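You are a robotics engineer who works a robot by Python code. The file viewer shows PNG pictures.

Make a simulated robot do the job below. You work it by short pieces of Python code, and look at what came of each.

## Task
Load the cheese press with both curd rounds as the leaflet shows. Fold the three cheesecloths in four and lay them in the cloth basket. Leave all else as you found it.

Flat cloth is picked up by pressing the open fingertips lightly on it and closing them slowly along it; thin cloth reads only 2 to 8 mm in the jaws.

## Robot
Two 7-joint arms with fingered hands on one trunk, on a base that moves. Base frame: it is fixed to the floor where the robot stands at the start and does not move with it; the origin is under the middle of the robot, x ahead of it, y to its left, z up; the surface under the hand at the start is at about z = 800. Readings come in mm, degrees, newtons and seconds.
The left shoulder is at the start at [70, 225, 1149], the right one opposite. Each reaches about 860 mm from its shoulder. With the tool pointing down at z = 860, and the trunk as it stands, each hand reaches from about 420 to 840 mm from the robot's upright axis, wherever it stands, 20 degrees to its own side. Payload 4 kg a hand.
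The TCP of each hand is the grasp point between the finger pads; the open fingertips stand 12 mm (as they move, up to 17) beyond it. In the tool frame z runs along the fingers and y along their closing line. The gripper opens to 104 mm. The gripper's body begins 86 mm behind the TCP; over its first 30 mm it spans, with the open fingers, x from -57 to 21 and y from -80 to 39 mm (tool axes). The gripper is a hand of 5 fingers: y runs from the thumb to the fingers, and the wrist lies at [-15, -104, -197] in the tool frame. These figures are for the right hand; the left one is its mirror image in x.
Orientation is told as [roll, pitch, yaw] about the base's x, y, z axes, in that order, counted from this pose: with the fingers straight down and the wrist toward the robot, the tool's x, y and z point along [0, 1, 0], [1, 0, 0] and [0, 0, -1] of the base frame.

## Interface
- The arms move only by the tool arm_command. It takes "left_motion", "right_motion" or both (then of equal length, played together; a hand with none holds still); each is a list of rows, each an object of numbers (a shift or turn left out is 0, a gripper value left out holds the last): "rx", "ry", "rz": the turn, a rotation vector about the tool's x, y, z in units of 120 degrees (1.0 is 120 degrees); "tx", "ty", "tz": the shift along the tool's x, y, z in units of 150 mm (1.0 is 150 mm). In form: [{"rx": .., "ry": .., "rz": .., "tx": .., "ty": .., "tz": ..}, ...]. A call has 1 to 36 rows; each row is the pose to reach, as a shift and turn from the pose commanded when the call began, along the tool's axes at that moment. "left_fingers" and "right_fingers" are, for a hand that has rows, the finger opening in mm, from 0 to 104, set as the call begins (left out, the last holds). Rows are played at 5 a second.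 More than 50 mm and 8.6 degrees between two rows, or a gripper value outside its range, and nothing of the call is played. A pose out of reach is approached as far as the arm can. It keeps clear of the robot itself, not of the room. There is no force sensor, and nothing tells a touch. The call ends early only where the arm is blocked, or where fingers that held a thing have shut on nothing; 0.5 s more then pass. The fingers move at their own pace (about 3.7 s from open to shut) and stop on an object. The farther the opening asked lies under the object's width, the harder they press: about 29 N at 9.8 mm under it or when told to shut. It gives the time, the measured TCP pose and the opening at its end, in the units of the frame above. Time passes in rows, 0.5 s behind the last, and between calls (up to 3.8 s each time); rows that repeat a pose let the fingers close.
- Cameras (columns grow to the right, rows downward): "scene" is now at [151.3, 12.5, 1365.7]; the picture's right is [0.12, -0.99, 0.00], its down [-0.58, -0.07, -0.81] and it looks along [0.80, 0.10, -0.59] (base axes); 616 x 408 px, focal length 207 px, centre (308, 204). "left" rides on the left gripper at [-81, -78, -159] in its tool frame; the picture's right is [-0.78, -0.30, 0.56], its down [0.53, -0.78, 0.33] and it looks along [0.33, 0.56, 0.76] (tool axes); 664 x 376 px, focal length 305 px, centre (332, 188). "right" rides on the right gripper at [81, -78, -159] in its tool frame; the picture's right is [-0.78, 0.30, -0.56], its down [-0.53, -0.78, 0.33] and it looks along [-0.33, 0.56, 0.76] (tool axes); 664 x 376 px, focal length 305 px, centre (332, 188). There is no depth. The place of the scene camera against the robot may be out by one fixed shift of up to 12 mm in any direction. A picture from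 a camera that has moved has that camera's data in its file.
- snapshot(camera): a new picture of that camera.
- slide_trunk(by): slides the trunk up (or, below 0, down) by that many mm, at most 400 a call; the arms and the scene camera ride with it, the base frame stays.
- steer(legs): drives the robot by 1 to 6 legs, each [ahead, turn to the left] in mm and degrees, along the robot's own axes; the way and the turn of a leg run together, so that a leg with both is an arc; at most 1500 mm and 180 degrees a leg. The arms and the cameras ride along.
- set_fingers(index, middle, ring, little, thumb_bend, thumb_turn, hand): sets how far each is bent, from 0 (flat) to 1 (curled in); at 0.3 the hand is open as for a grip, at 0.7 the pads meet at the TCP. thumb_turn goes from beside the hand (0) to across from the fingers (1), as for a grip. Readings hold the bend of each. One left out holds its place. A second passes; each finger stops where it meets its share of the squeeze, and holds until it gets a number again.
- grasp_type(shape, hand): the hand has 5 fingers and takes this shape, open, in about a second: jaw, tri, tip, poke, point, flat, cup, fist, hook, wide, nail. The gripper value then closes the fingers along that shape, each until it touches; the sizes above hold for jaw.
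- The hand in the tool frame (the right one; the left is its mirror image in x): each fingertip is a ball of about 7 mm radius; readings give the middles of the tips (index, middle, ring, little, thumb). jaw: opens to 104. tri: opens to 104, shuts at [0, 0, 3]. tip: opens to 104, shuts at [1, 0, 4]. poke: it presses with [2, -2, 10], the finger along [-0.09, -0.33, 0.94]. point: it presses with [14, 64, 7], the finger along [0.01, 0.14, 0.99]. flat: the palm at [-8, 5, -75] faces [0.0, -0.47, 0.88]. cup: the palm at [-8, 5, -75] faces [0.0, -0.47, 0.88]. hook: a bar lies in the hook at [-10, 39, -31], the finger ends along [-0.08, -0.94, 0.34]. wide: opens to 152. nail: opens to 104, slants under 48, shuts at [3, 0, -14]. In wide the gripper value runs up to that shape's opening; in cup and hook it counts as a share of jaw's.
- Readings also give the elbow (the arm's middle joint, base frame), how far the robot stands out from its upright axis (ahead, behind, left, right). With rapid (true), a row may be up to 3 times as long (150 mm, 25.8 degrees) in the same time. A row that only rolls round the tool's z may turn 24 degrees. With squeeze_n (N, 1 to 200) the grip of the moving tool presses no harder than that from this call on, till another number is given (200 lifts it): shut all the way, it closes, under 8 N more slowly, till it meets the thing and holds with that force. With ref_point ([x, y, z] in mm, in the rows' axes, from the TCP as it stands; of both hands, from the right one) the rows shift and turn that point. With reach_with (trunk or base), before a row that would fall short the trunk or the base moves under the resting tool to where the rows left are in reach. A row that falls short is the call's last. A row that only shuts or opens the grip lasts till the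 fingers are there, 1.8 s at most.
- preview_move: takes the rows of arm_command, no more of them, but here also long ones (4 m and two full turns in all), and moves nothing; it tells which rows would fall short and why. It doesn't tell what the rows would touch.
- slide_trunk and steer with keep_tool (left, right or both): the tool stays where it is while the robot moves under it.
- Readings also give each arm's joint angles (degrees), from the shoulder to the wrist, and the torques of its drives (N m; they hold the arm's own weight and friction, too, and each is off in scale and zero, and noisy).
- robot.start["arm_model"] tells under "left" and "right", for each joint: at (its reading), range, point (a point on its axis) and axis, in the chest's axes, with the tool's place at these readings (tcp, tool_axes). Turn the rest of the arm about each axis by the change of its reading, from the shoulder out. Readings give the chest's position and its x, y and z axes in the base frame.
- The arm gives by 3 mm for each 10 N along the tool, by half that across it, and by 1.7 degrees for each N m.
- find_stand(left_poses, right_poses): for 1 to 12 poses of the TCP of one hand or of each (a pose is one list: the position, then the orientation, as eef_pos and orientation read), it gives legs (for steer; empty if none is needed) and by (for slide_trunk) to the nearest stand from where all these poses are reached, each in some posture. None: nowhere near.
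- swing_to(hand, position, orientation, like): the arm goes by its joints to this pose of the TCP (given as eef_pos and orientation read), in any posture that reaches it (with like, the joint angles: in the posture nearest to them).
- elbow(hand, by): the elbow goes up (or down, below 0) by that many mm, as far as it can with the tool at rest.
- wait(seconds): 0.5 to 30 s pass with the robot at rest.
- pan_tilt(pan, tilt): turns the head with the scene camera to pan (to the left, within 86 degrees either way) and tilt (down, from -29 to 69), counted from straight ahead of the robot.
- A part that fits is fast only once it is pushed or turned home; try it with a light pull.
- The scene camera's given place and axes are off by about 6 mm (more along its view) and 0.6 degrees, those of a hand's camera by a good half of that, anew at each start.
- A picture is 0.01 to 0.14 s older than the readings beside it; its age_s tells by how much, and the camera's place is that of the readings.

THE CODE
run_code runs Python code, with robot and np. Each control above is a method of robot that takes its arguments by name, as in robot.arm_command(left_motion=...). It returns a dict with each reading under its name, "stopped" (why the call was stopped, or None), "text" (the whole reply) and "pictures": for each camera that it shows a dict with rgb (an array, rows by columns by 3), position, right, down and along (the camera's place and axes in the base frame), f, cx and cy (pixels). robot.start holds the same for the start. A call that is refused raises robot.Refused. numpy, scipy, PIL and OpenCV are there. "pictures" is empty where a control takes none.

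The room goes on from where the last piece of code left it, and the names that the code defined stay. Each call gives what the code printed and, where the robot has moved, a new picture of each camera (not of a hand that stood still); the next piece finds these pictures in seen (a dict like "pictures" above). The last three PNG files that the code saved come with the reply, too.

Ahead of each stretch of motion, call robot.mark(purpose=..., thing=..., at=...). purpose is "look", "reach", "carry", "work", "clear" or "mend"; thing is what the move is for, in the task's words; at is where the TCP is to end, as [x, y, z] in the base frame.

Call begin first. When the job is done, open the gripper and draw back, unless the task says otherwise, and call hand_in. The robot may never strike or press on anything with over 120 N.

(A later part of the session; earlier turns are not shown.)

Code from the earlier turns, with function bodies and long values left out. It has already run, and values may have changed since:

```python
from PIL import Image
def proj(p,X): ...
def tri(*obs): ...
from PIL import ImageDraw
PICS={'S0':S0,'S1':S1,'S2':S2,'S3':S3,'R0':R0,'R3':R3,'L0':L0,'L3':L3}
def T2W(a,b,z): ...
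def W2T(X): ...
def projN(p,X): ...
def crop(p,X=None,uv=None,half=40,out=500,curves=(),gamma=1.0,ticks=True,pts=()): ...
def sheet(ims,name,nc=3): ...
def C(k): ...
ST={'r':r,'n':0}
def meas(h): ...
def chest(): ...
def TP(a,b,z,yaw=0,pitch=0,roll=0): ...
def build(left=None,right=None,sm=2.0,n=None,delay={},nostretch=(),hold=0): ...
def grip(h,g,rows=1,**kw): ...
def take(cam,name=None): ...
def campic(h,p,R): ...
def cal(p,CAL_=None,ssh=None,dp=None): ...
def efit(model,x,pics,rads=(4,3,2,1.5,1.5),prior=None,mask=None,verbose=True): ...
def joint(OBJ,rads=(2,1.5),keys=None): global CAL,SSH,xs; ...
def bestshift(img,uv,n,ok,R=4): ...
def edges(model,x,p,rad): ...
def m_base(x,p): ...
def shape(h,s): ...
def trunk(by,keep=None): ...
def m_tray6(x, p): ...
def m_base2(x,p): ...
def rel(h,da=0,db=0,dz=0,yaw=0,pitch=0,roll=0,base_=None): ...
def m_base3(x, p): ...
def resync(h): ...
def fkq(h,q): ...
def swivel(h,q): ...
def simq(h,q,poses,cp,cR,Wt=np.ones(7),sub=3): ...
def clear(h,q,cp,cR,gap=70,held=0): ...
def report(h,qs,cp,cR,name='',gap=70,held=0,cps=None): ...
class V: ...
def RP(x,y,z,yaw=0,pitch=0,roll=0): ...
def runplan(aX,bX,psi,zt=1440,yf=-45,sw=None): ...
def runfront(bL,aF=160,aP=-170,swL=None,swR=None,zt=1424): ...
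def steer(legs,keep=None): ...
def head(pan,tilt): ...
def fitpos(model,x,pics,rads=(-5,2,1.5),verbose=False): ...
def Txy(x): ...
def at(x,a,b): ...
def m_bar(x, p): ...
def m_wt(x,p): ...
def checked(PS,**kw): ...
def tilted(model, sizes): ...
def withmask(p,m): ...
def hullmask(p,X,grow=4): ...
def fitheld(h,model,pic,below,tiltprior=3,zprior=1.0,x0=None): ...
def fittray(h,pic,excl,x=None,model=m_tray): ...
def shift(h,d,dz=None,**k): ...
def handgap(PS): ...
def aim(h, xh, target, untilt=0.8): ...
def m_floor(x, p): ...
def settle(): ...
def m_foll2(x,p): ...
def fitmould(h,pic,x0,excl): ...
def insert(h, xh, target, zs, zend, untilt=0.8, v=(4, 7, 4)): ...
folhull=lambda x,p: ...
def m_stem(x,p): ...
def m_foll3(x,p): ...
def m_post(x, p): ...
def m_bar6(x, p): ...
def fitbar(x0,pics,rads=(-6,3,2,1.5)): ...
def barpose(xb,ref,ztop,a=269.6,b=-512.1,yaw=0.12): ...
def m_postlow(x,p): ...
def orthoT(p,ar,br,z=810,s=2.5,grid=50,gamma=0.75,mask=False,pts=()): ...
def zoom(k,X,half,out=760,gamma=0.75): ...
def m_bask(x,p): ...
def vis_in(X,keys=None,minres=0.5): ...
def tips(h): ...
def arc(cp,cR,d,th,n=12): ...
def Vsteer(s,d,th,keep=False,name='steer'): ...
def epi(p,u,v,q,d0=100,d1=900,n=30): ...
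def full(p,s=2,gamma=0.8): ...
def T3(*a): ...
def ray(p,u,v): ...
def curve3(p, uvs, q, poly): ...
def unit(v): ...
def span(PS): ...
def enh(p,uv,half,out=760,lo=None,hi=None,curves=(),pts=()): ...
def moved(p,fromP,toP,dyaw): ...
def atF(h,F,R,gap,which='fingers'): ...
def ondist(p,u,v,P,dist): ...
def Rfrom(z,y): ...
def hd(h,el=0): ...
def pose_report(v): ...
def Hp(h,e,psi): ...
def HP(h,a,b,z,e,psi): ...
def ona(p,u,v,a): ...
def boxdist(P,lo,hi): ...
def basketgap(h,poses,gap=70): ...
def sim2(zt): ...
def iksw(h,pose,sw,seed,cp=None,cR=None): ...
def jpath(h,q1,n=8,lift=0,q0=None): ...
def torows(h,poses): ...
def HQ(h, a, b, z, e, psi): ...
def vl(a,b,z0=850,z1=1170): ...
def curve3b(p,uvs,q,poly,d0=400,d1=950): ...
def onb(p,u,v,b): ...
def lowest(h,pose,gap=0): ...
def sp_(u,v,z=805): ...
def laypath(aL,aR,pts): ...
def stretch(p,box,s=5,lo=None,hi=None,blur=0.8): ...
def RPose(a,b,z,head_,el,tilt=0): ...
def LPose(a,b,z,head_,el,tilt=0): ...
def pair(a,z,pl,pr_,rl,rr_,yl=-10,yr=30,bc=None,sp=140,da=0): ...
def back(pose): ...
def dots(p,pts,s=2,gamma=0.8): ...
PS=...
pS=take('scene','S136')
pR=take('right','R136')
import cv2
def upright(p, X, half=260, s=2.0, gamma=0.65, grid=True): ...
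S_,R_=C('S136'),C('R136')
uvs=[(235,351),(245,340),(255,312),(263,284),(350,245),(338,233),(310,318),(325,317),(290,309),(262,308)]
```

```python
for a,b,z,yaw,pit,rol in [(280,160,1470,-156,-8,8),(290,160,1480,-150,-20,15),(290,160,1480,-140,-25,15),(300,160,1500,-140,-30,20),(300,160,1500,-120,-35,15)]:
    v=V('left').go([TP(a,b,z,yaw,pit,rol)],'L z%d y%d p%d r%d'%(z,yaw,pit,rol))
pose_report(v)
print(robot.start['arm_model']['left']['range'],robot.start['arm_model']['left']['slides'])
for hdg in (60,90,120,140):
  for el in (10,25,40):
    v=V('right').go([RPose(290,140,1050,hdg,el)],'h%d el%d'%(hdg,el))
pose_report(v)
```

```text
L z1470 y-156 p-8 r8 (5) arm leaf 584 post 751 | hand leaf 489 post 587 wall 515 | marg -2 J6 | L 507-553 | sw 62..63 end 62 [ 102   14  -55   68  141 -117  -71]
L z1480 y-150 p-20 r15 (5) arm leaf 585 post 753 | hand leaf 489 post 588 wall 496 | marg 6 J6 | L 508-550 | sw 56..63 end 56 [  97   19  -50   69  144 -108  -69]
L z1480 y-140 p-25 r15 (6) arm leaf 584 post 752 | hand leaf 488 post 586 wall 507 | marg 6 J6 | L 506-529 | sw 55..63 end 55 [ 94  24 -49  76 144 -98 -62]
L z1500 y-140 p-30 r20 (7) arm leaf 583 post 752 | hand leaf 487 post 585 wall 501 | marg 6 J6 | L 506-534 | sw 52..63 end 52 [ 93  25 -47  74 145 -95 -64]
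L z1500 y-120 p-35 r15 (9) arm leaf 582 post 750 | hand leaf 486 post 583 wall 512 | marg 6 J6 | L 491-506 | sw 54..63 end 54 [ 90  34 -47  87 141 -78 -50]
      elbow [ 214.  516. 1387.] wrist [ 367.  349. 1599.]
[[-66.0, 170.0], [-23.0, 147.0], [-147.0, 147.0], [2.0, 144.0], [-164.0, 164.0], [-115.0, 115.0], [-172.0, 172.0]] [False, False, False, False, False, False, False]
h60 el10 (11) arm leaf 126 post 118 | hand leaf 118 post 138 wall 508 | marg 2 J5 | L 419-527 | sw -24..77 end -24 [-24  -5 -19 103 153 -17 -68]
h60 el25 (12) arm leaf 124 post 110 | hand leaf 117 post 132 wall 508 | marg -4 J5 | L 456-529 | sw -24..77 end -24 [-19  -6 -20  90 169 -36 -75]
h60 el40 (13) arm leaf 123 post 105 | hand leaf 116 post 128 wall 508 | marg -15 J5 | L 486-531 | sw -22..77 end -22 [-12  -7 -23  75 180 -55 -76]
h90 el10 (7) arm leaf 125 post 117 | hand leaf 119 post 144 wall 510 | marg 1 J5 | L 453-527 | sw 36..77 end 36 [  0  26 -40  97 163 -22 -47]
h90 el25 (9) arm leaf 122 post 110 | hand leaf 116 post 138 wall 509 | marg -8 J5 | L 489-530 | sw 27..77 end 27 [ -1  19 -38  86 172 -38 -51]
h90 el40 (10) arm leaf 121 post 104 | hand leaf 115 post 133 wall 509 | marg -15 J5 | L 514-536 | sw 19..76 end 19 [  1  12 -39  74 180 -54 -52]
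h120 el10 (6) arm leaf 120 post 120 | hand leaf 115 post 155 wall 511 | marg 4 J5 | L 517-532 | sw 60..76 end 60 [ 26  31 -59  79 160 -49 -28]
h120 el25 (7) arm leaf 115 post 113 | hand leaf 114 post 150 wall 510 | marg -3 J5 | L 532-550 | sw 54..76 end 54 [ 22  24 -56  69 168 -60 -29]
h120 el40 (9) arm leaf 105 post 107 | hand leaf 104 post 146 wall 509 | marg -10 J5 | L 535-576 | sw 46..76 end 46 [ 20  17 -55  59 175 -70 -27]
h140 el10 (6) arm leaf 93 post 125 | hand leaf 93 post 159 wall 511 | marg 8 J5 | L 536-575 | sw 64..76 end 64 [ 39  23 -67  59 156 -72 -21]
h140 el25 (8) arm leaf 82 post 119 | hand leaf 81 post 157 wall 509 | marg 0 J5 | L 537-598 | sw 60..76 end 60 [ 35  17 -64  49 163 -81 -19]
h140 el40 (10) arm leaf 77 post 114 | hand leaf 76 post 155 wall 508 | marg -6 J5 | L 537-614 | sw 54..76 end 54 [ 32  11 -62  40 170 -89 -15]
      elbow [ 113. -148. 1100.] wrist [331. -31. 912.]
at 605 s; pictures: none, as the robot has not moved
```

```python
for a,b,z,yaw,pit,rol in [(380,190,1480,-75,-25,0),(380,190,1480,-75,-35,0),(360,170,1490,-70,-30,0),(360,170,1490,-60,-30,0)]:
    v=V('left').go([TP(a,b,z,yaw,pit,rol)],'L z%d y%d p%d r%d'%(z,yaw,pit,rol)); pose_report(v)
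for hdg in (70,90,110):
  for el,tilt in ((0,0),(0,15),(0,-15),(10,-20)):
    v=V('right').go([RPose(360,170,1050,hdg,el,tilt)],'h%d el%d t%d'%(hdg,el,tilt))
pose_report(v)
```

```text
L z1480 y-75 p-25 r0 (13) arm leaf 581 post 749 | hand leaf 485 post 582 wall 509 | marg 6 J6 | L 482-507 | sw 61..65 end 65 [ 99  41 -58  90 119 -69 -19]
      elbow [ 186.  549. 1424.] wrist [ 348.  366. 1615.]
L z1480 y-75 p-35 r0 (13) arm leaf 581 post 749 | hand leaf 485 post 582 wall 506 | marg 7 J6 | L 463-506 | sw 59..63 end 63 [ 92  45 -55  95 121 -59 -22]
      elbow [ 174.  568. 1395.] wrist [ 343.  386. 1582.]
L z1490 y-70 p-30 r0 (14) arm leaf 581 post 749 | hand leaf 485 post 581 wall 513 | marg 7 J6 | L 445-504 | sw 61..67 end 67 [ 99  44 -59  99 114 -59  -8]
      elbow [ 175.  563. 1423.] wrist [ 309.  353. 1609.]
L z1490 y-60 p-30 r0 (15) arm leaf 581 post 749 | hand leaf 485 post 581 wall 515 | marg 7 J6 | L 419-503 | sw 61..71 end 71 [103  46 -62 105 103 -56   8]
      elbow [ 164.  572. 1435.] wrist [ 278.  341. 1609.]
h70 el0 t0 (9) arm leaf 125 post 123 | hand leaf 118 post 152 wall 506 | marg 9 J5 | L 441-528 | sw 11..77 end 11 [ -2  10 -34  99 142   2 -44]
h70 el0 t15 (10) arm leaf 124 post 124 | hand leaf 117 post 153 wall 506 | marg 9 J5 | L 424-529 | sw 31..77 end 31 [  9  22 -49 104 145  20 -21]
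h70 el0 t-15 (9) arm leaf 125 post 123 | hand leaf 118 post 152 wall 506 | marg 9 J5 | L 457-528 | sw 1..77 end 1 [ -5   3 -25  93 146 -14 -66]
h70 el10 t-20 (10) arm leaf 123 post 119 | hand leaf 117 post 149 wall 506 | marg 5 J5 | L 480-529 | sw -5..76 end -5 [ -4  -2 -21  82 157 -32 -80]
h90 el0 t0 (7) arm leaf 123 post 125 | hand leaf 117 post 157 wall 506 | marg 10 J5 | L 473-529 | sw 43..76 end 43 [ 16  26 -49  92 152 -11 -34]
h90 el0 t15 (7) arm leaf 124 post 126 | hand leaf 117 post 157 wall 507 | marg 11 J5 | L 454-528 | sw 58..77 end 58 [ 27  33 -64  97 152   1 -11]
h90 el0 t-15 (7) arm leaf 123 post 123 | hand leaf 116 post 156 wall 506 | marg 8 J5 | L 492-529 | sw 33..76 end 33 [ 12  19 -40  85 154 -24 -54]
h90 el10 t-20 (8) arm leaf 121 post 119 | hand leaf 115 post 152 wall 506 | marg 1 J5 | L 511-533 | sw 24..76 end 24 [ 11  12 -36  74 162 -40 -65]
h110 el0 t0 (6) arm leaf 120 post 126 | hand leaf 114 post 160 wall 506 | marg 10 J5 | L 520-532 | sw 58..76 end 58 [ 32  27 -60  78 153 -34 -25]
h110 el0 t15 (6) arm leaf 120 post 128 | hand leaf 114 post 161 wall 507 | marg 13 J5 | L 506-531 | sw 68..77 end 68 [ 39  32 -70  83 150 -25  -3]
h110 el0 t-15 (6) arm leaf 116 post 124 | hand leaf 113 post 159 wall 506 | marg 8 J5 | L 529-547 | sw 49..76 end 49 [ 28  22 -52  70 156 -45 -44]
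h110 el10 t-20 (7) arm leaf 106 post 119 | hand leaf 105 post 157 wall 506 | marg 1 J5 | L 534-576 | sw 42..76 end 42 [ 26  15 -48  59 162 -57 -52]
      elbow [  86. -174. 1089.] wrist [336. -36. 967.]
at 605 s; pictures: none, as the robot has not moved
```

```python
PS=build(left=[TP(320,190,1440,-110,-25,5)+(40,7),TP(360,185,1490,-50,-30,0)+(40,7)])
robot.mark(purpose='carry',thing='pink cheesecloth',at=list(map(float,T2W(360,185,1490))))
checked(PS); print(ST['r']['left_fingertips'])
```

```text
left(18)     arm leaf 581 post 749 | hand leaf 486 post 582 wall 510 | marg 6 J6 | L 396-505 | sw 60..75 end 75 [107  49 -66 111  94 -56  22]
t 609.4 chest [-161.3, 86.3, 1373.4] hd 12.91
left T [ 360.3  185.  1490.3] oriT [  0.  -30.1 -50. ] err [0.3 0.  0.3] gap 0.0 q [107  49 -65 111  93 -56  22] elbT [ 147  584 1448]
[[-8.3, 2.4, 4.2], [8.9, 0.8, 4.0], [25.0, -4.2, -64.9], [36.2, -5.7, -70.0], [-1.5, -5.3, 4.4]]
at 609 s; pictures: scene, left
```

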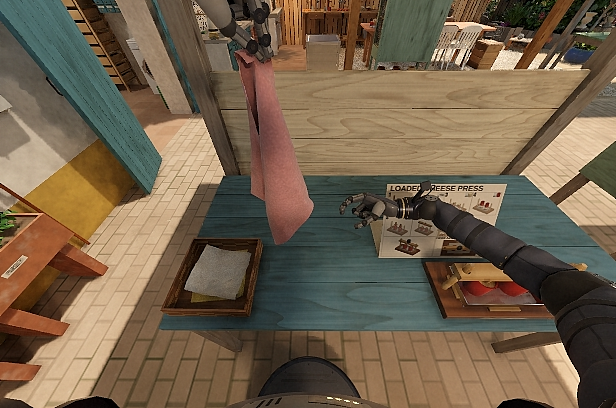

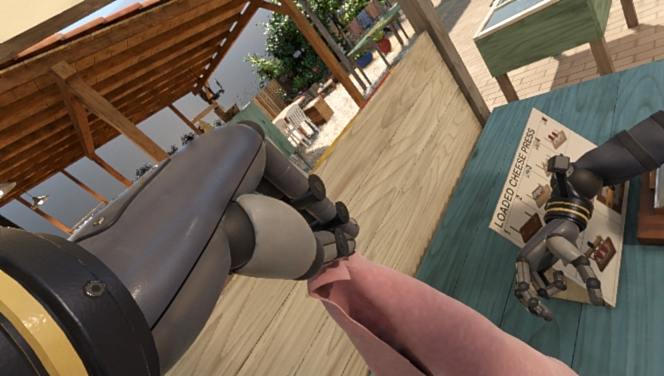

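```python
pS=take('scene','S137'); pR=take('right','R137'); pL=take('left','L137')
upright(pR,T2W(360,185,1200),260,2.2).save('a.png'); crop(pS,uv=(280,155),half=105,out=1200,gamma=0.7).save('b.png'); full(pR,2.4,0.65).save('c.png')
```

```text
at 611 s; pictures: a.png, b.png, c.png
```

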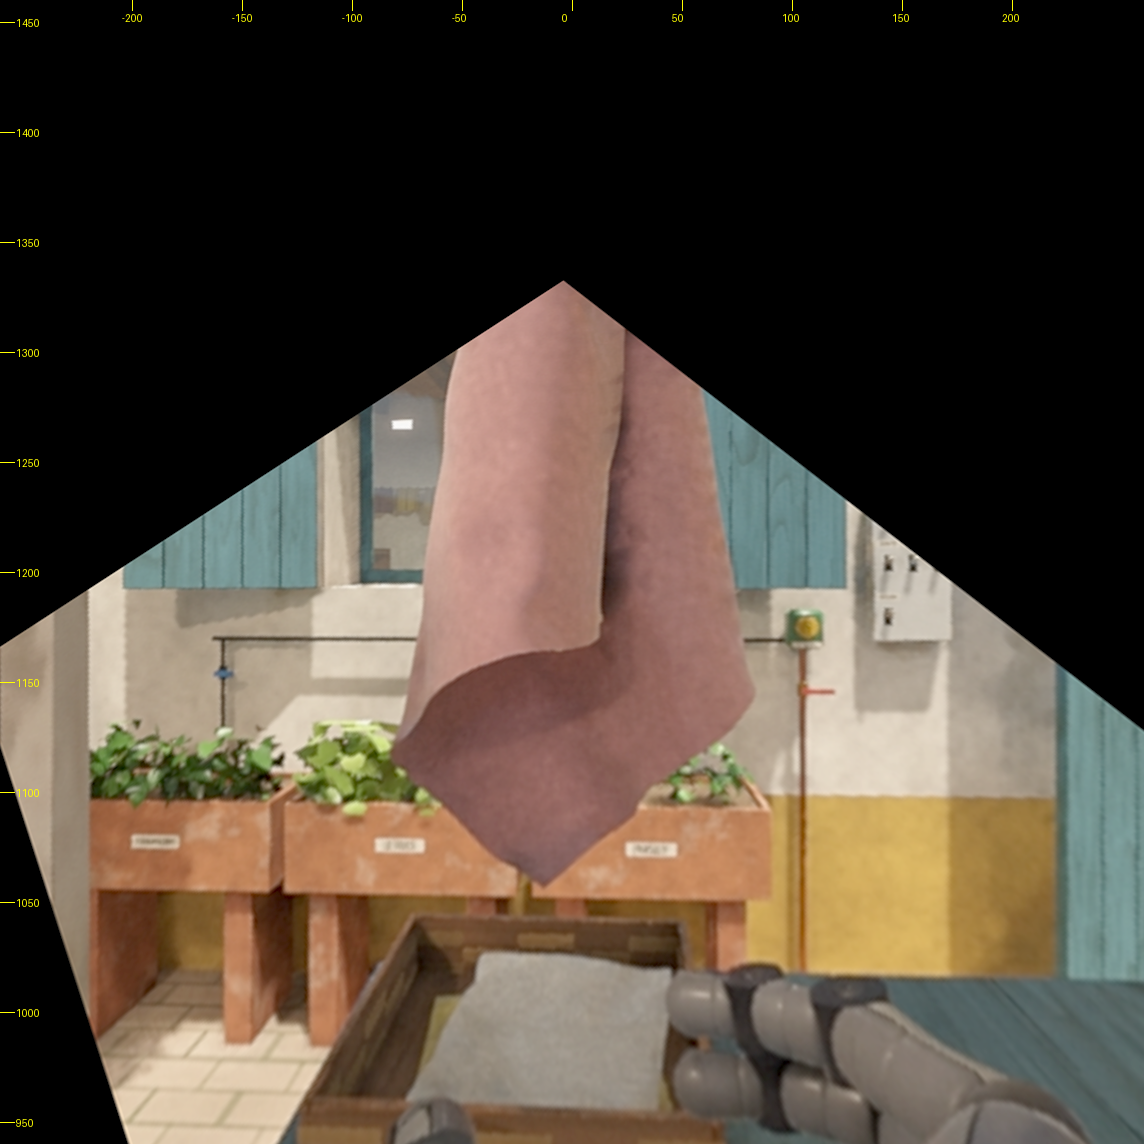

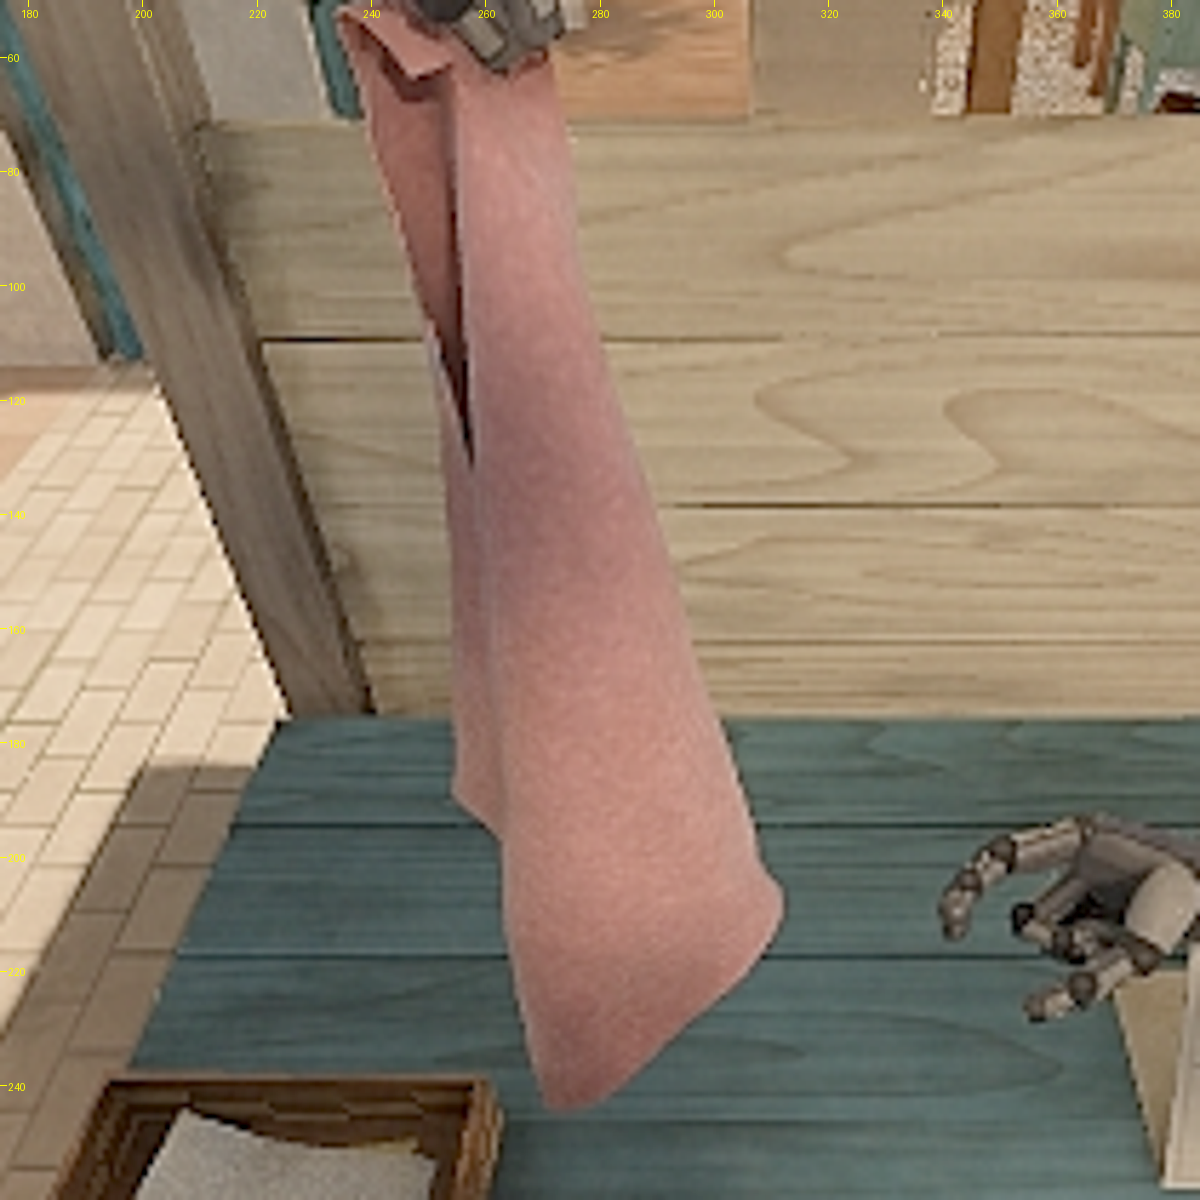

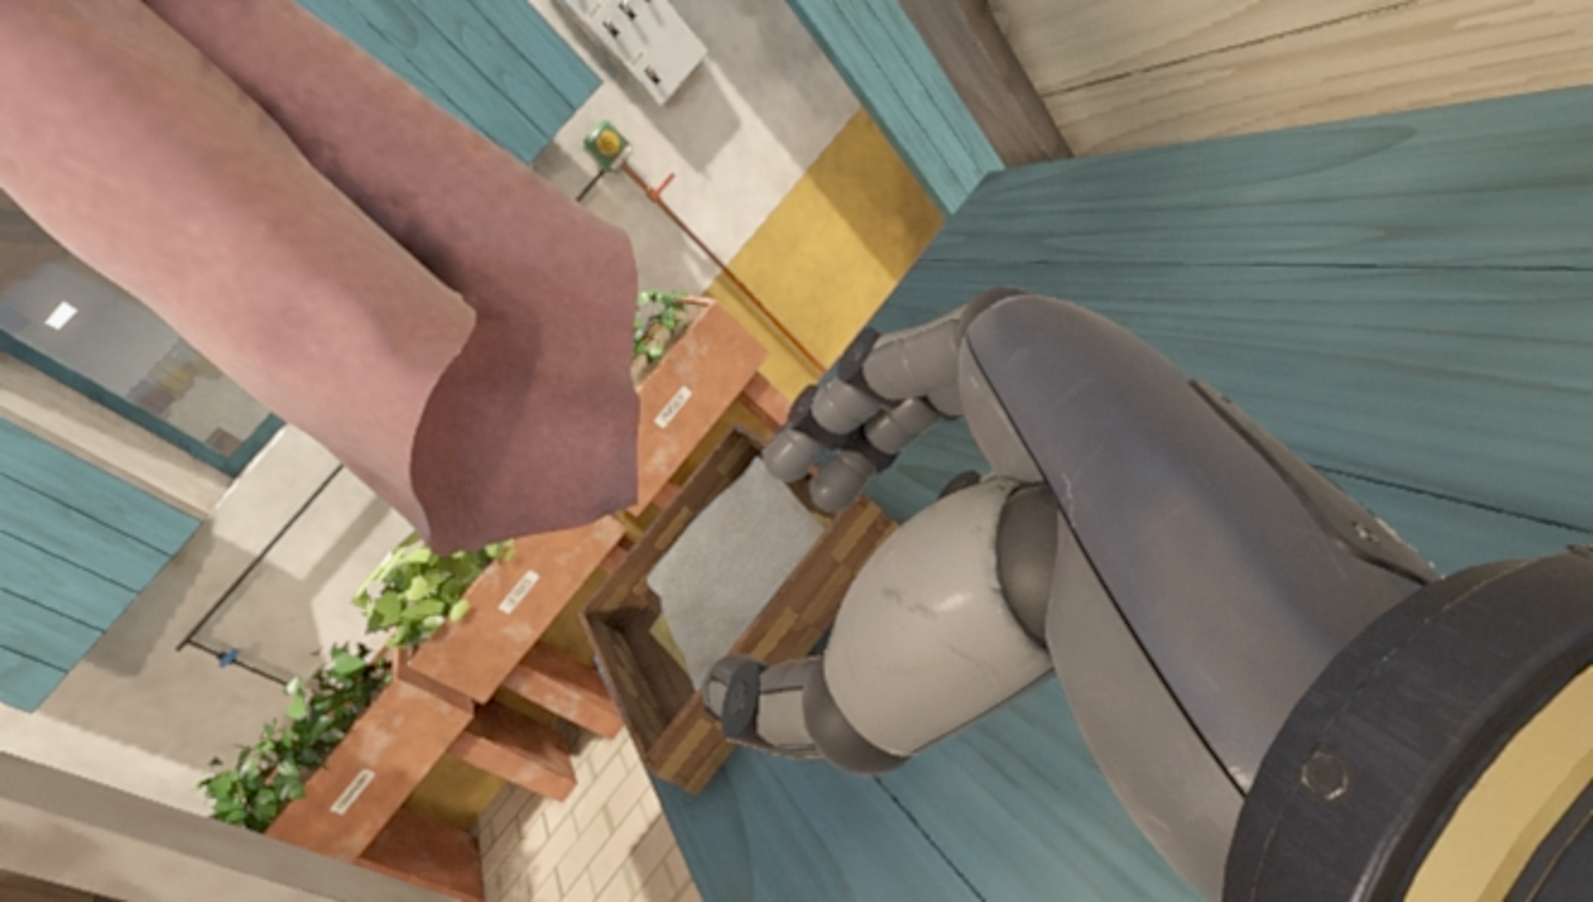

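```python
R_=C('R137'); pin=meas('left')[0]
for nm,(u,v) in dict(D=(265.5,209.5),nearfold=(182,230.5),farfold=(263,101),nearcorner=(198.5,130)).items():
    o,d=ray(R_,u,v); print(nm,[(np.round(W2T(o+k*d)).astype(int).tolist(),int(np.linalg.norm(o+k*d-pin))) for k in (300,340,380,420)])
for a,b in ((350,210),(430,120),(450,60)):
  for hdg,el,tilt in ((20,0,0),(35,0,10),(50,0,10),(35,-10,10)):
    v=V('right').go([RPose(a,b,1060,hdg,el,tilt)],'%d %d h%d el%d t%d'%(a,b,hdg,el,tilt)); 
  pose_report(v)
```

```text
D [([353, 116, 1086], 410), ([350, 152, 1071], 420), ([347, 189, 1055], 435), ([344, 226, 1040], 452)]
nearfold [([296, 120, 1132], 369), ([285, 157, 1123], 375), ([274, 195, 1114], 386), ([263, 232, 1105], 400)]
farfold [([430, 130, 1151], 351), ([438, 169, 1144], 355), ([445, 208, 1137], 363), ([452, 247, 1130], 376)]
nearcorner [([373, 138, 1174], 319), ([372, 178, 1171], 319), ([372, 218, 1167], 325), ([371, 258, 1164], 334)]
350 210 h20 el0 t0 (16) arm leaf 125 post 124 | hand leaf 117 post 149 wall 506 | marg 9 J5 | L 401-528 | sw -22..77 end -4 [  3 -12 -56  80  87  74  -2]
350 210 h35 el0 t10 (14) arm leaf 125 post 124 | hand leaf 117 post 150 wall 506 | marg 4 J2 | L 404-528 | sw -31..77 end -31 [-15 -18 -36  94  80  35  -5]
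350 210 h50 el0 t10 (12) arm leaf 125 post 125 | hand leaf 117 post 152 wall 507 | marg 10 J5 | L 411-528 | sw -17..77 end -17 [-11  -7 -36 100 108  24 -22]
350 210 h35 el-10 t10 (14) arm leaf 126 post 126 | hand leaf 117 post 152 wall 507 | marg 12 J5 | L 386-527 | sw 8..77 end 8 [  8   0 -61  99 117  70 -18]
      elbow [ -14.  -85. 1048.] wrist [ 131.  185. 1098.]
430 120 h20 el0 t0 (16) arm leaf 124 post 121 | hand leaf 115 post 143 wall 500 | marg -40 J2 | L 422-529 | sw -96..77 end -96 [  2 -64  36  85 128 -32 -98]
430 120 h35 el0 t10 (14) arm leaf 124 post 121 | hand leaf 115 post 144 wall 492 | marg 5 J2 | L 427-530 | sw -25..77 end -25 [ -7 -17 -19  96 100  20 -21]
430 120 h50 el0 t10 (12) arm leaf 123 post 122 | hand leaf 115 post 147 wall 484 | marg 7 J5 | L 437-530 | sw 5..77 end 5 [  1   4 -30  99 132  21 -30]
430 120 h35 el-10 t10 (14) arm leaf 124 post 124 | hand leaf 115 post 149 wall 492 | marg 11 J5 | L 409-529 | sw 23..77 end 23 [ 14  11 -52 101 131  61 -19]
      elbow [  25. -151. 1060.] wrist [ 211.   95. 1098.]
450 60 h20 el0 t0 (16) arm leaf 124 post 117 | hand leaf 114 post 136 wall 481 | marg -33 J2 | L 427-530 | sw -84..77 end -84 [  4 -57  34  89 122 -25 -86]
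450 60 h35 el0 t10 (14) arm leaf 123 post 116 | hand leaf 114 post 137 wall 472 | marg 4 J5 | L 431-531 | sw -16..77 end -16 [ -5 -11 -14  98 119  18 -33]
450 60 h50 el0 t10 (12) arm leaf 123 post 117 | hand leaf 113 post 139 wall 464 | marg 5 J5 | L 443-531 | sw 16..77 end 16 [  3  12 -26  99 142  19 -33]
450 60 h35 el-10 t10 (14) arm leaf 124 post 122 | hand leaf 114 post 142 wall 472 | marg 9 J5 | L 412-530 | sw 28..77 end 28 [ 13  17 -46 103 136  56 -20]
      elbow [  20. -190. 1066.] wrist [ 231.   35. 1098.]
at 611 s; pictures: none, as the robot has not moved
```

```python
S_=C('S137')
print(T3((R_,182,230.5),(S_,272.5,243.8)))
for a,b in ((345,215),(310,230)):
  for hdg,el,tilt in ((140,0,0),(150,0,0),(160,0,0),(150,10,0)):
    v=V('right').go([RPose(a,b,1015,hdg,el,tilt)],'%d %d h%d el%d t%d'%(a,b,hdg,el,tilt)); v.go([RPose(a,b,1065,hdg,el,tilt)],'  up')
  pose_report(v)
```

```text
(array([ 270.57,  210.22, 1110.84]), np.float64(1.1))
345 215 h140 el0 t0 (8) arm leaf 79 post 127 | hand leaf 79 post 162 wall 480 | marg 14 J5 | L 537-631 | sw 60..76 end 60 [ 48   2 -68  27 150 -78 -29]
  up (4)     arm leaf 134 post 217 | hand leaf 134 post 337 wall 480 | marg 14 J5 | L 603-627 | sw 60..61 end 61 [ 49  10 -69  47 149 -69 -20]
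345 215 h150 el0 t0 (8) arm leaf 67 post 128 | hand leaf 66 post 163 wall 457 | marg 0 J4 | L 538-640 | sw -118..76 end 60 [ 47   8 -68  42 146 -80 -22]
  up (4)     arm leaf 148 post 231 | hand leaf 147 post 347 wall 446 | marg 17 J5 | L 614-635 | sw 60..60 end 60 [ 55  -2 -68  22 146 -88 -24]
345 215 h160 el0 t0 (8) arm leaf 57 post 128 | hand leaf 57 post 164 wall 423 | marg -715 J6 | L 187-640 | sw -68..76 end 62 [-481  184  472  372  130 -830  -29]
  up (4)     arm leaf 130 post 202 | hand leaf 130 post 344 wall 431 | marg -731 J6 | L 532-640 | sw -125..56 end -119 [-465  218  479  300  133 -847  -53]
345 215 h150 el10 t0 (8) arm leaf 60 post 127 | hand leaf 59 post 162 wall 432 | marg -1144 J4 | L 99-627 | sw -149..76 end -149 [ -598   343 -1106 -1143  -357  -814   132]
  up (23)    arm leaf 166 post 217 | hand leaf 165 post 275 wall 358 | marg -4850 J3 | L 115-640 | sw -177..145 end 36 [ 4290   746 -2718 -2273    82 -4207  -107]
      elbow [-232. -255. 1129.] wrist [  40. -116. 1070.]
310 230 h140 el0 t0 (8) arm leaf 96 post 127 | hand leaf 95 post 161 wall 508 | marg 14 J5 | L 536-607 | sw 59..76 end 59 [ 43   8 -69  45 149 -68 -26]
  up (4)     arm leaf 161 post 200 | hand leaf 161 post 339 wall 515 | marg 15 J5 | L 578-603 | sw 59..61 end 61 [ 45  14 -70  58 148 -61 -19]
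310 230 h150 el0 t0 (8) arm leaf 84 post 128 | hand leaf 83 post 163 wall 481 | marg 14 J5 | L 537-637 | sw 61..76 end 61 [ 50  -5 -71  19 148 -87 -31]
  up (4)     arm leaf 165 post 237 | hand leaf 164 post 367 wall 481 | marg 16 J5 | L 610-633 | sw 61..62 end 62 [ 50   6 -71  43 148 -77 -20]
310 230 h160 el0 t0 (8) arm leaf 74 post 128 | hand leaf 73 post 164 wall 458 | marg -1466 J4 | L 538-638 | sw 65..143 end 143 [-1107   779  -927 -1464    -9  1080  -126]
  up (27)    arm leaf 126 post 109 | hand leaf 126 post 97 wall 450 | marg -1536 J4 | L 405-641 | sw -136..173 end -136 [-1019   702  -952 -1433   125  1185  -214]
310 230 h150 el10 t0 (8) arm leaf 77 post 127 | hand leaf 76 post 162 wall 489 | marg -11 J4 | L 538-634 | sw -120..76 end -120 [  52  -17  -70   -9  152 -104  -34]
  up (3)     arm leaf 166 post 340 | hand leaf 165 post 361 wall 486 | marg -20 J4 | L 625-631 | sw -120..-119 end -119 [  57  -22  -69  -18  153 -108  -32]
      elbow [ 187.   36. 1217.] wrist [ 424.   44. 1016.]
at 611 s; pictures: none, as the robot has not moved
```

```python
PS=build(left=[TP(310,140,1505,-50,-30,0)+(14,7)],right=[RPose(345,80,1030,138,-3)+(30,6),RPose(298,168,1020,150,0)+(24,6)])
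print(len(PS['left']),handgap(PS))
cp,cR=chest()
for h,v in PS.items(): report(h,simq(h,ST['r'][h+'_joint angles'],v,cp,cR,sub=2),cp,cR,h)
print(robot.preview_move(**{h+'_motion':torows(h,v) for h,v in PS.items()})['text'])
cam=campic('right',*PS['right'][-1]); print(W2T(np.array(cam['position'])),proj(cam,T2W(295,175,1057)),proj(cam,T2W(221,165,1126)),proj(cam,T2W(398,180,1150)))
```

```text
10 381.37410889002086
left         arm leaf 749 post 799 | hand leaf 559 post 687 wall 541 | marg 27 J4 | L 370-395 | sw 74..79 end 79 [113  45 -65 117  89 -59  36]
right        arm leaf 51 post 124 | hand leaf 50 post 159 wall 489 | marg 13 J5 | L 539-614 | sw 65..76 end 65 [ 46  11 -71  41 148 -83 -26]
every row is in reach
left fingertips at the last pose, as now bent (base frame): [[270.0, 196.0, 1503.0], [279.0, 210.0, 1502.0], [258.0, 247.0, 1559.0], [262.0, 259.0, 1563.0], [269.0, 205.0, 1499.0]]
right fingertips at the last pose, as now bent (base frame): [[259.0, 261.0, 1028.0], [259.0, 261.0, 1011.0], [305.0, 206.0, 995.0], [310.0, 204.0, 984.0], [241.0, 199.0, 1020.0]]
[ 396.7    20.95 1101.  ] [277.35 209.95] [108.46 241.31] [229.57 -84.54]
at 611 s; pictures: scene
```

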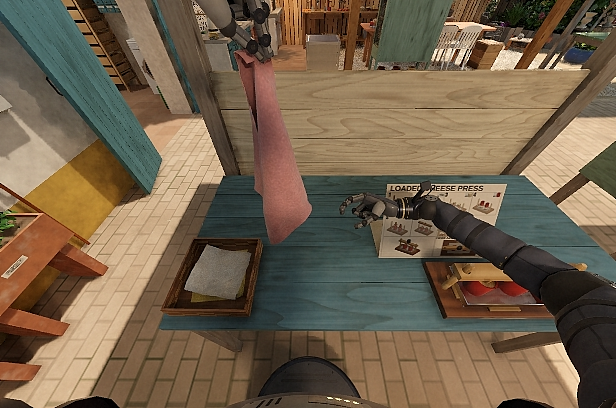

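```python
pS=take('scene','S138'); pR=take('right','R138')
PS=build(left=[TP(310,140,1505,-50,-30,0)+(8,7)],right=[RPose(345,80,1030,138,-3)+(26,6),RPose(298,168,1020,150,0)+(18,6)])
robot.mark(purpose='reach',thing='lowest corner of the pink cheesecloth',at=list(map(float,T2W(295,172,1075))))
checked(PS,rf=56)
```

```text
left(12)     arm leaf 749 post 799 | hand leaf 559 post 687 wall 541 | marg 27 J4 | L 370-395 | sw 74..79 end 79 [113  45 -65 117  89 -59  36]
right(12)    arm leaf 51 post 124 | hand leaf 50 post 159 wall 488 | marg 13 J5 | L 539-614 | sw 65..76 end 65 [ 46  11 -71  41 148 -83 -26]
t 613.6 chest [-161.4, 86.1, 1373.0] hd 12.91
left T [ 310.1  139.6 1504.9] oriT [  0.1 -30.1 -50. ] err [ 0.1 -0.4 -0.1] gap 0.0 q [113  45 -66 117  89 -59  36] elbT [ 154  565 1478]
right T [ 297.9  167.5 1019.7] oriT [89.9 -0.1 59.8] err [-0.1 -0.5 -0.3] gap 55.1 q [ 43   9 -59  41 136 -85 -23] elbT [ 162 -141 1138]
at 614 s; pictures: scene, right, left
```

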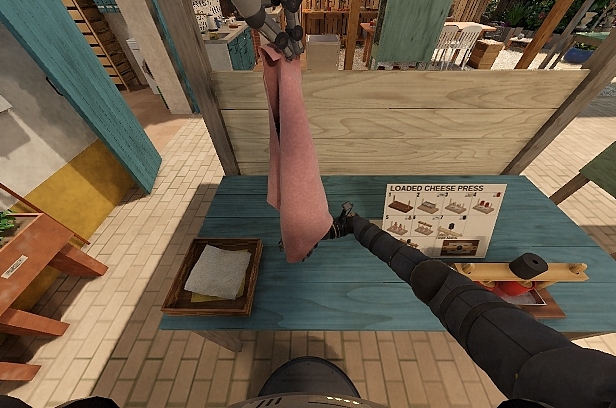

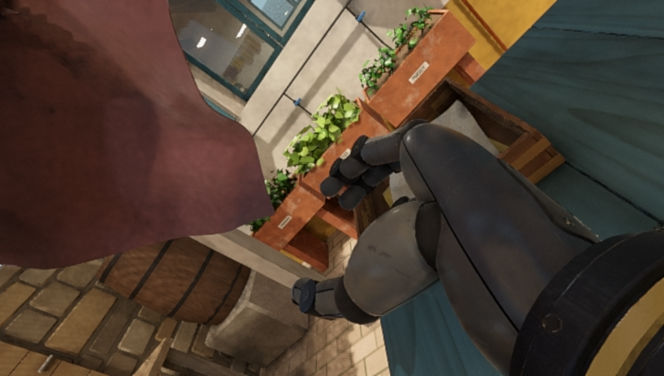

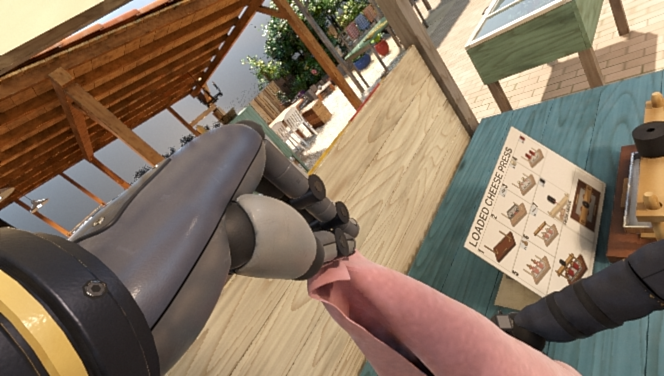

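```python
pS=take('scene','S139'); pR=take('right','R139')
R0=dict(C('R138')); sh=PICS['R139']['tcp']['left'][0]-PICS['R138']['tcp']['left'][0]; R0['position']=list(np.array(R0['position'])+sh)
sheet([crop(R0,uv=(240,180),half=70,out=900,gamma=0.6),crop(pR,uv=(230,190),half=110,out=900,gamma=0.5)],'a.png',2)
upright(pR,T2W(298,168,1100),130,4,0.5).save('b.png'); print(W2T(sh))
```

```text
[-50.26 -45.43  14.6 ]
at 615 s; pictures: a.png, b.png
```

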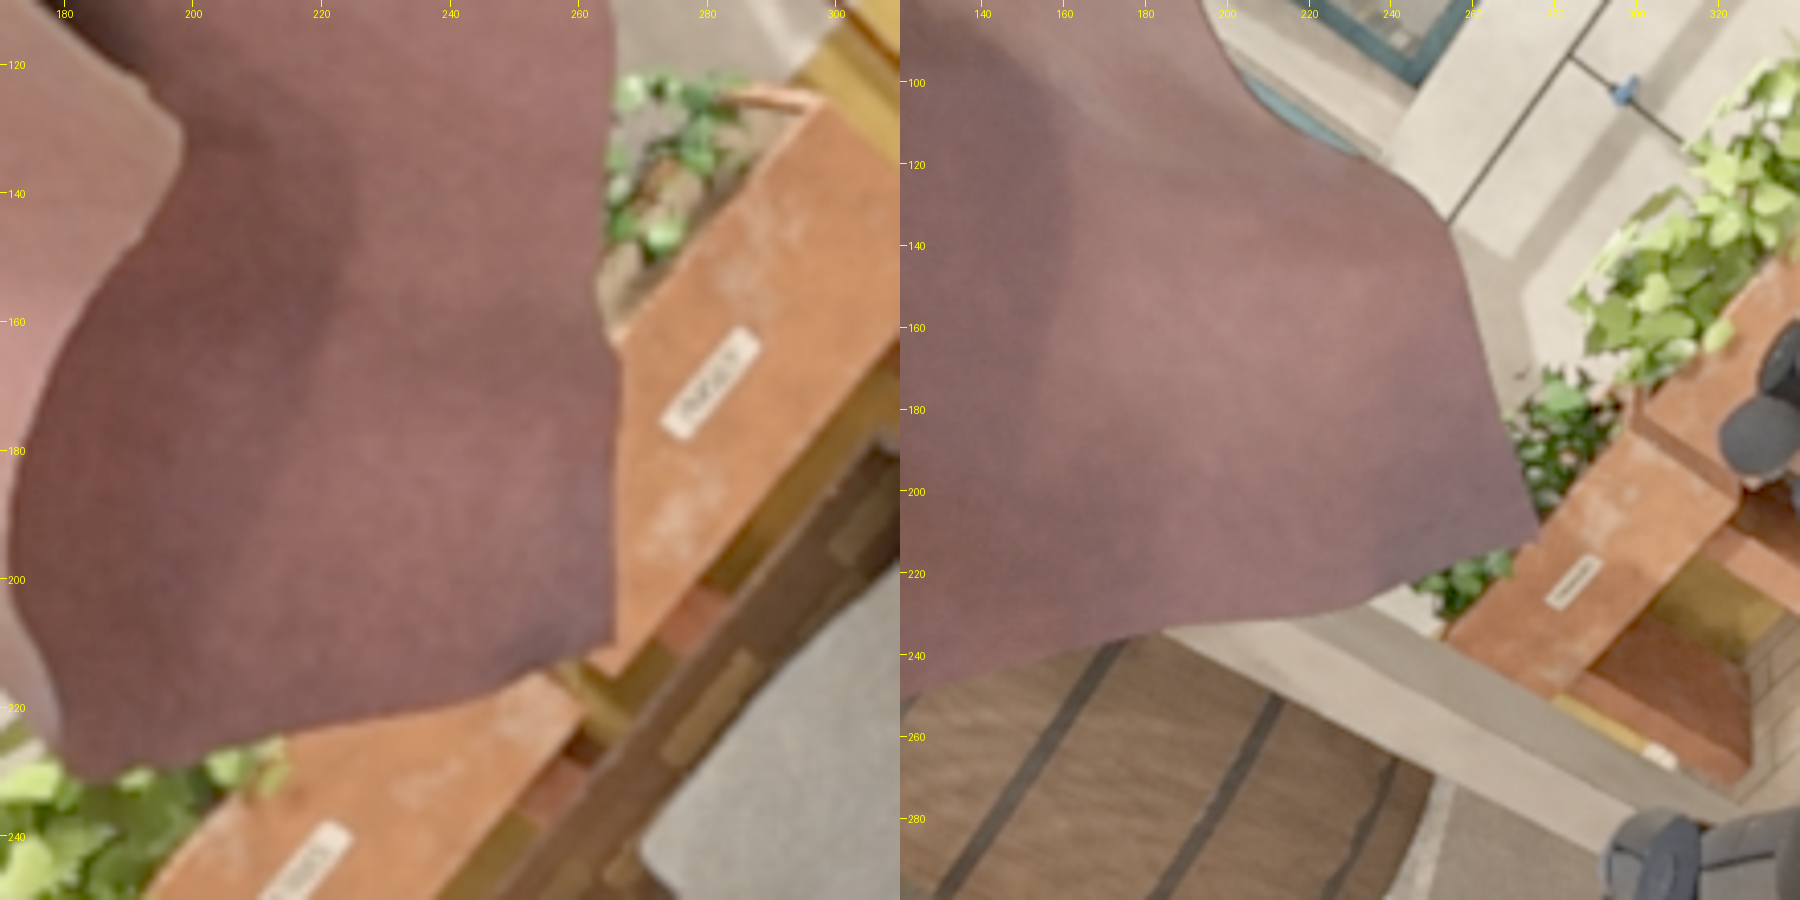

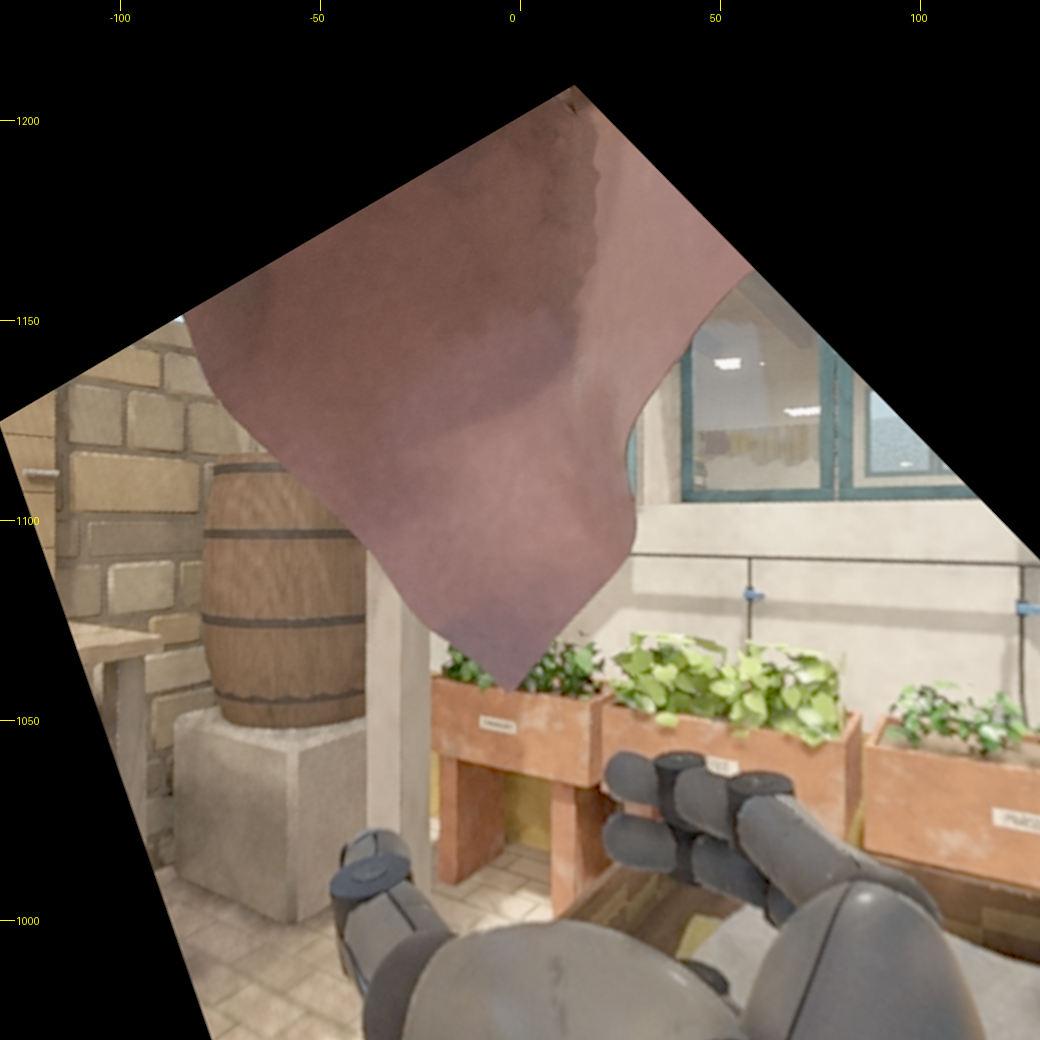

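```python
Dp,res=T3((R0,265.6,210),(pR,276.5,211.8)); print(Dp,res,np.linalg.norm(T2W(*Dp)-meas('left')[0]))
print('near edge'); e1=curve3b(pR,[(260,218),(245,223),(230,228),(200,233),(160,239)],R0,[(265.6,210),(254,213.5),(245,218),(215,224),(184,231)],120,300)
print('far edge'); e2=curve3b(pR,[(272,198),(266,180),(261,160),(254,136),(235,119),(205,100)],R0,[(265.6,210),(265.5,190),(266.5,167),(262.7,155),(265,125),(265,105)],120,300)
```

```text
[ 293.9   169.84 1057.05] 1.9 449.15849141856967
near edge
(260, 218) [ 295.6  152.9 1065.2] 0.31
(245, 223) [ 291.9  147.5 1071.1] 0.0
(230, 228) [ 287.3  144.  1076.2] 0.05
(200, 233) [ 266.6  152.8 1085.9] 0.14
(160, 239) [ 251.8  150.3 1101.4] 0.04
far edge
(272, 198) [ 299.5  170.4 1063.1] 0.08
(266, 180) [ 309.6  166.9 1073. ] 0.09
(261, 160) [ 319.6  164.4 1082.1] 0.03
(254, 136) [ 330.7  160.1 1092.3] 0.22
(235, 119) [ 338.1  147.1 1103.4] 0.14
(205, 100) [ 342.8  134.9 1115.5] 0.11
at 615 s; pictures: none, as the robot has not moved
```

```python
PS=build(right=[RPose(297,165,1080,152,11)+(16,4)])
checked(PS,rf=40)
```

```text
right(6)     arm leaf 113 post 207 | hand leaf 113 post 306 wall 492 | marg 21 J5 | L 601-613 | sw 51..53 end 51 [ 42  11 -57  48 142 -87 -12]
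t 616.4 chest [-161.5, 86.1, 1373.2] hd 12.91
right T [ 297.1  164.6 1080.5] oriT [100.9   0.1  62. ] err [ 0.1 -0.4  0.5] gap 40.5 q [ 42  12 -58  48 143 -87 -12] elbT [ 160 -154 1139]
at 616 s; pictures: scene, right
```

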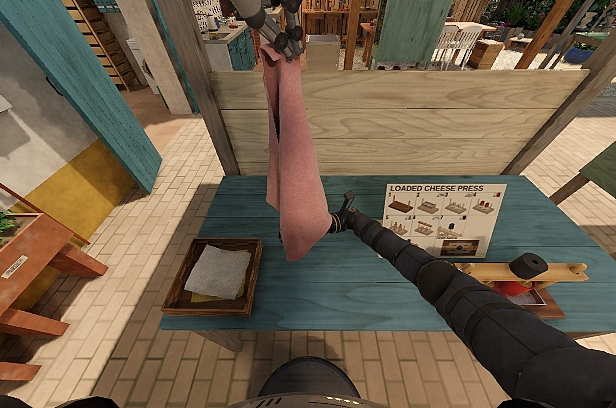

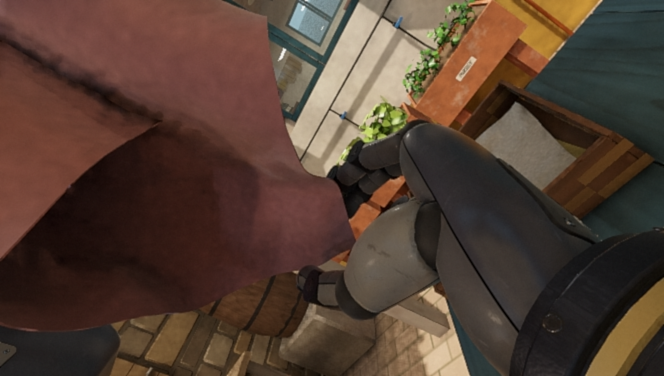

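```python
pR=take('right','R140'); p,R=meas('right')
crop(pR,uv=(320,230),half=100,out=1100,gamma=0.5,pts=[p+R@np.array([0,0,4.]),T2W(*Dp)]).save('a.png')
```

```text
at 616 s; pictures: a.png
```

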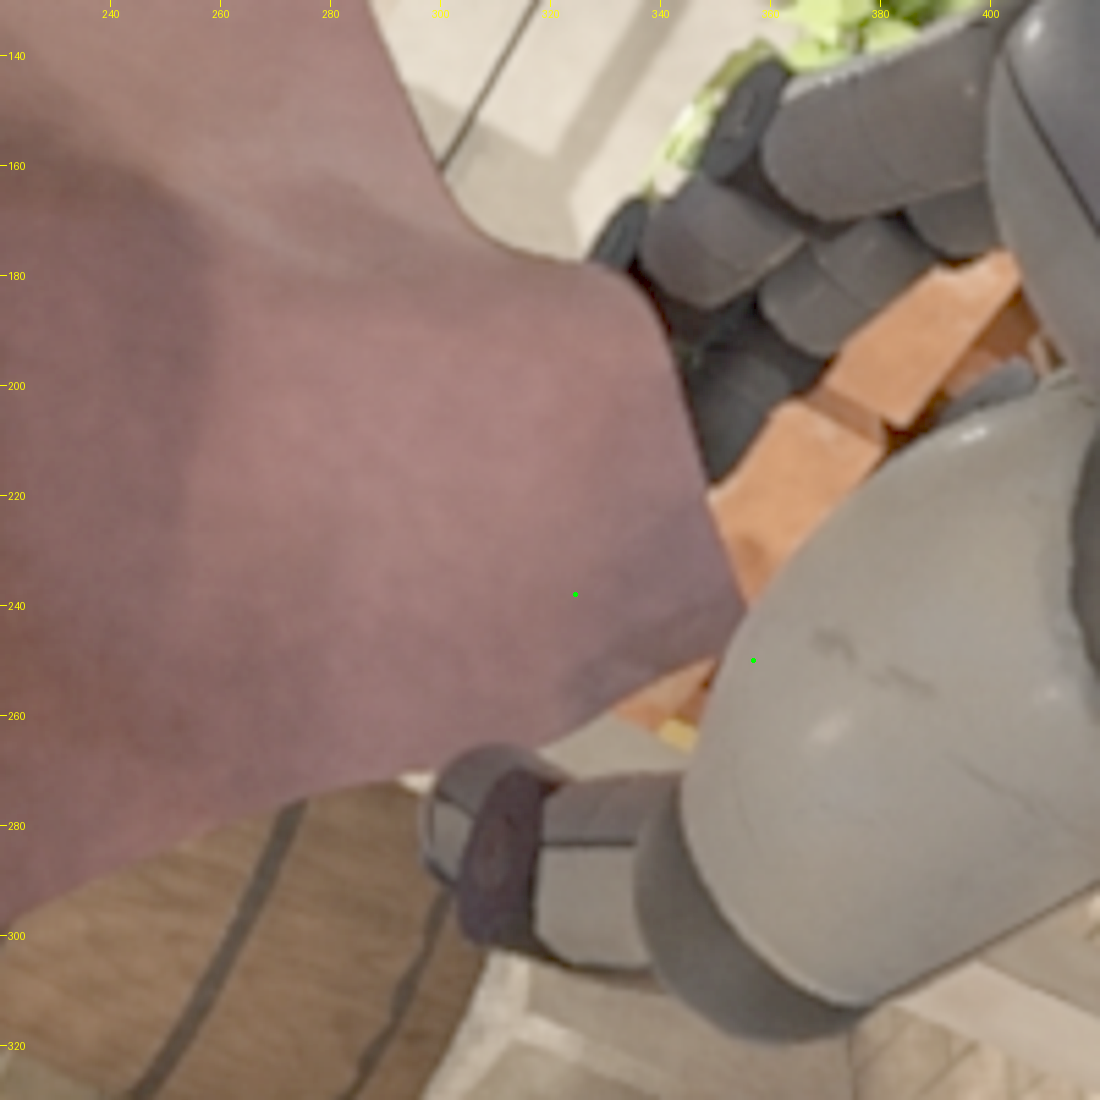

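```python
P1=C('R139'); P2=C('R140')
for nm,o in dict(D=((P1,276.5,211.8),(P2,357.5,245.5)),bend=((P1,252,133),(P2,337.5,185))).items():
    X,res=tri(*o); print(nm,W2T(X),res,'tool',R.T@(X-p))
X,res=tri((P1,276.5,211.8),(P2,357.5,245.5),(R0,265.6,210)); print(W2T(X),res,R.T@(X-p))
```

```text
D [ 279.86  192.17 1048.96] [array([ 1.4, -1.3]), array([-1.1,  1.3])] tool [-36.26  16.3   21.67]
bend [ 328.39  170.11 1093.03] [array([ 2.1, -1.6]), array([-1.6,  1.6])] tool [ 17.08  19.57 -22.24]
[ 293.54  172.8  1056.47] [array([-0.3, -3.8]), array([0. , 2.3]), array([0.3, 0.6])] [-24.91   5.62   2.29]
at 616 s; pictures: none, as the robot has not moved
```

```python
grip('right',0,rows=7,squeeze_n=15); print(ST['r']['right_fingertips'])
```

```text
t 620.2 chest [-161.3, 86.4, 1373.2] hd 12.91
right T [ 297.3  164.7 1079.9] oriT [100.9   0.1  62. ] err [ 0.3 -0.3 -0.1] gap 0.0 q [ 42  12 -58  48 143 -87 -12] elbT [ 160 -153 1139]
[[10.3, 2.2, 4.0], [-6.2, 1.5, 3.9], [-25.2, -4.9, -65.1], [-36.6, -5.7, -70.9], [2.0, -6.6, 3.8]]
at 620 s; pictures: scene, right
```

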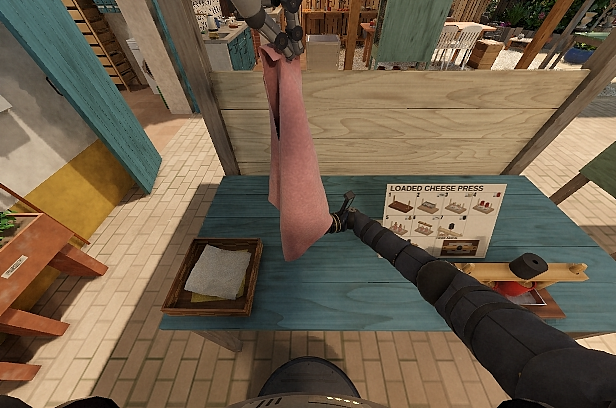

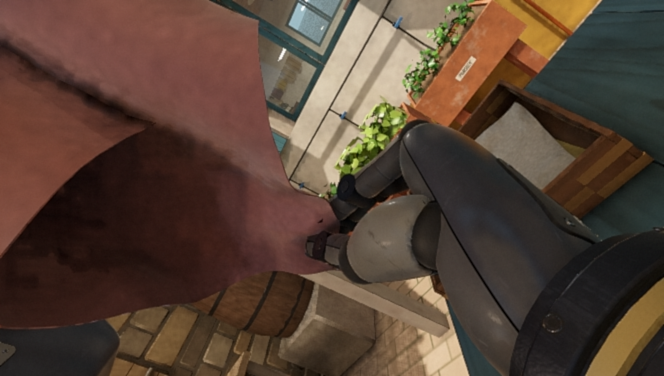

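```python
pR=take('right','R141'); p,R=meas('right')
crop(pR,uv=(320,230),half=100,out=1100,gamma=0.5,pts=[p+R@np.array([0,0,4.])]).save('a.png')
```

```text
at 620 s; pictures: a.png
```

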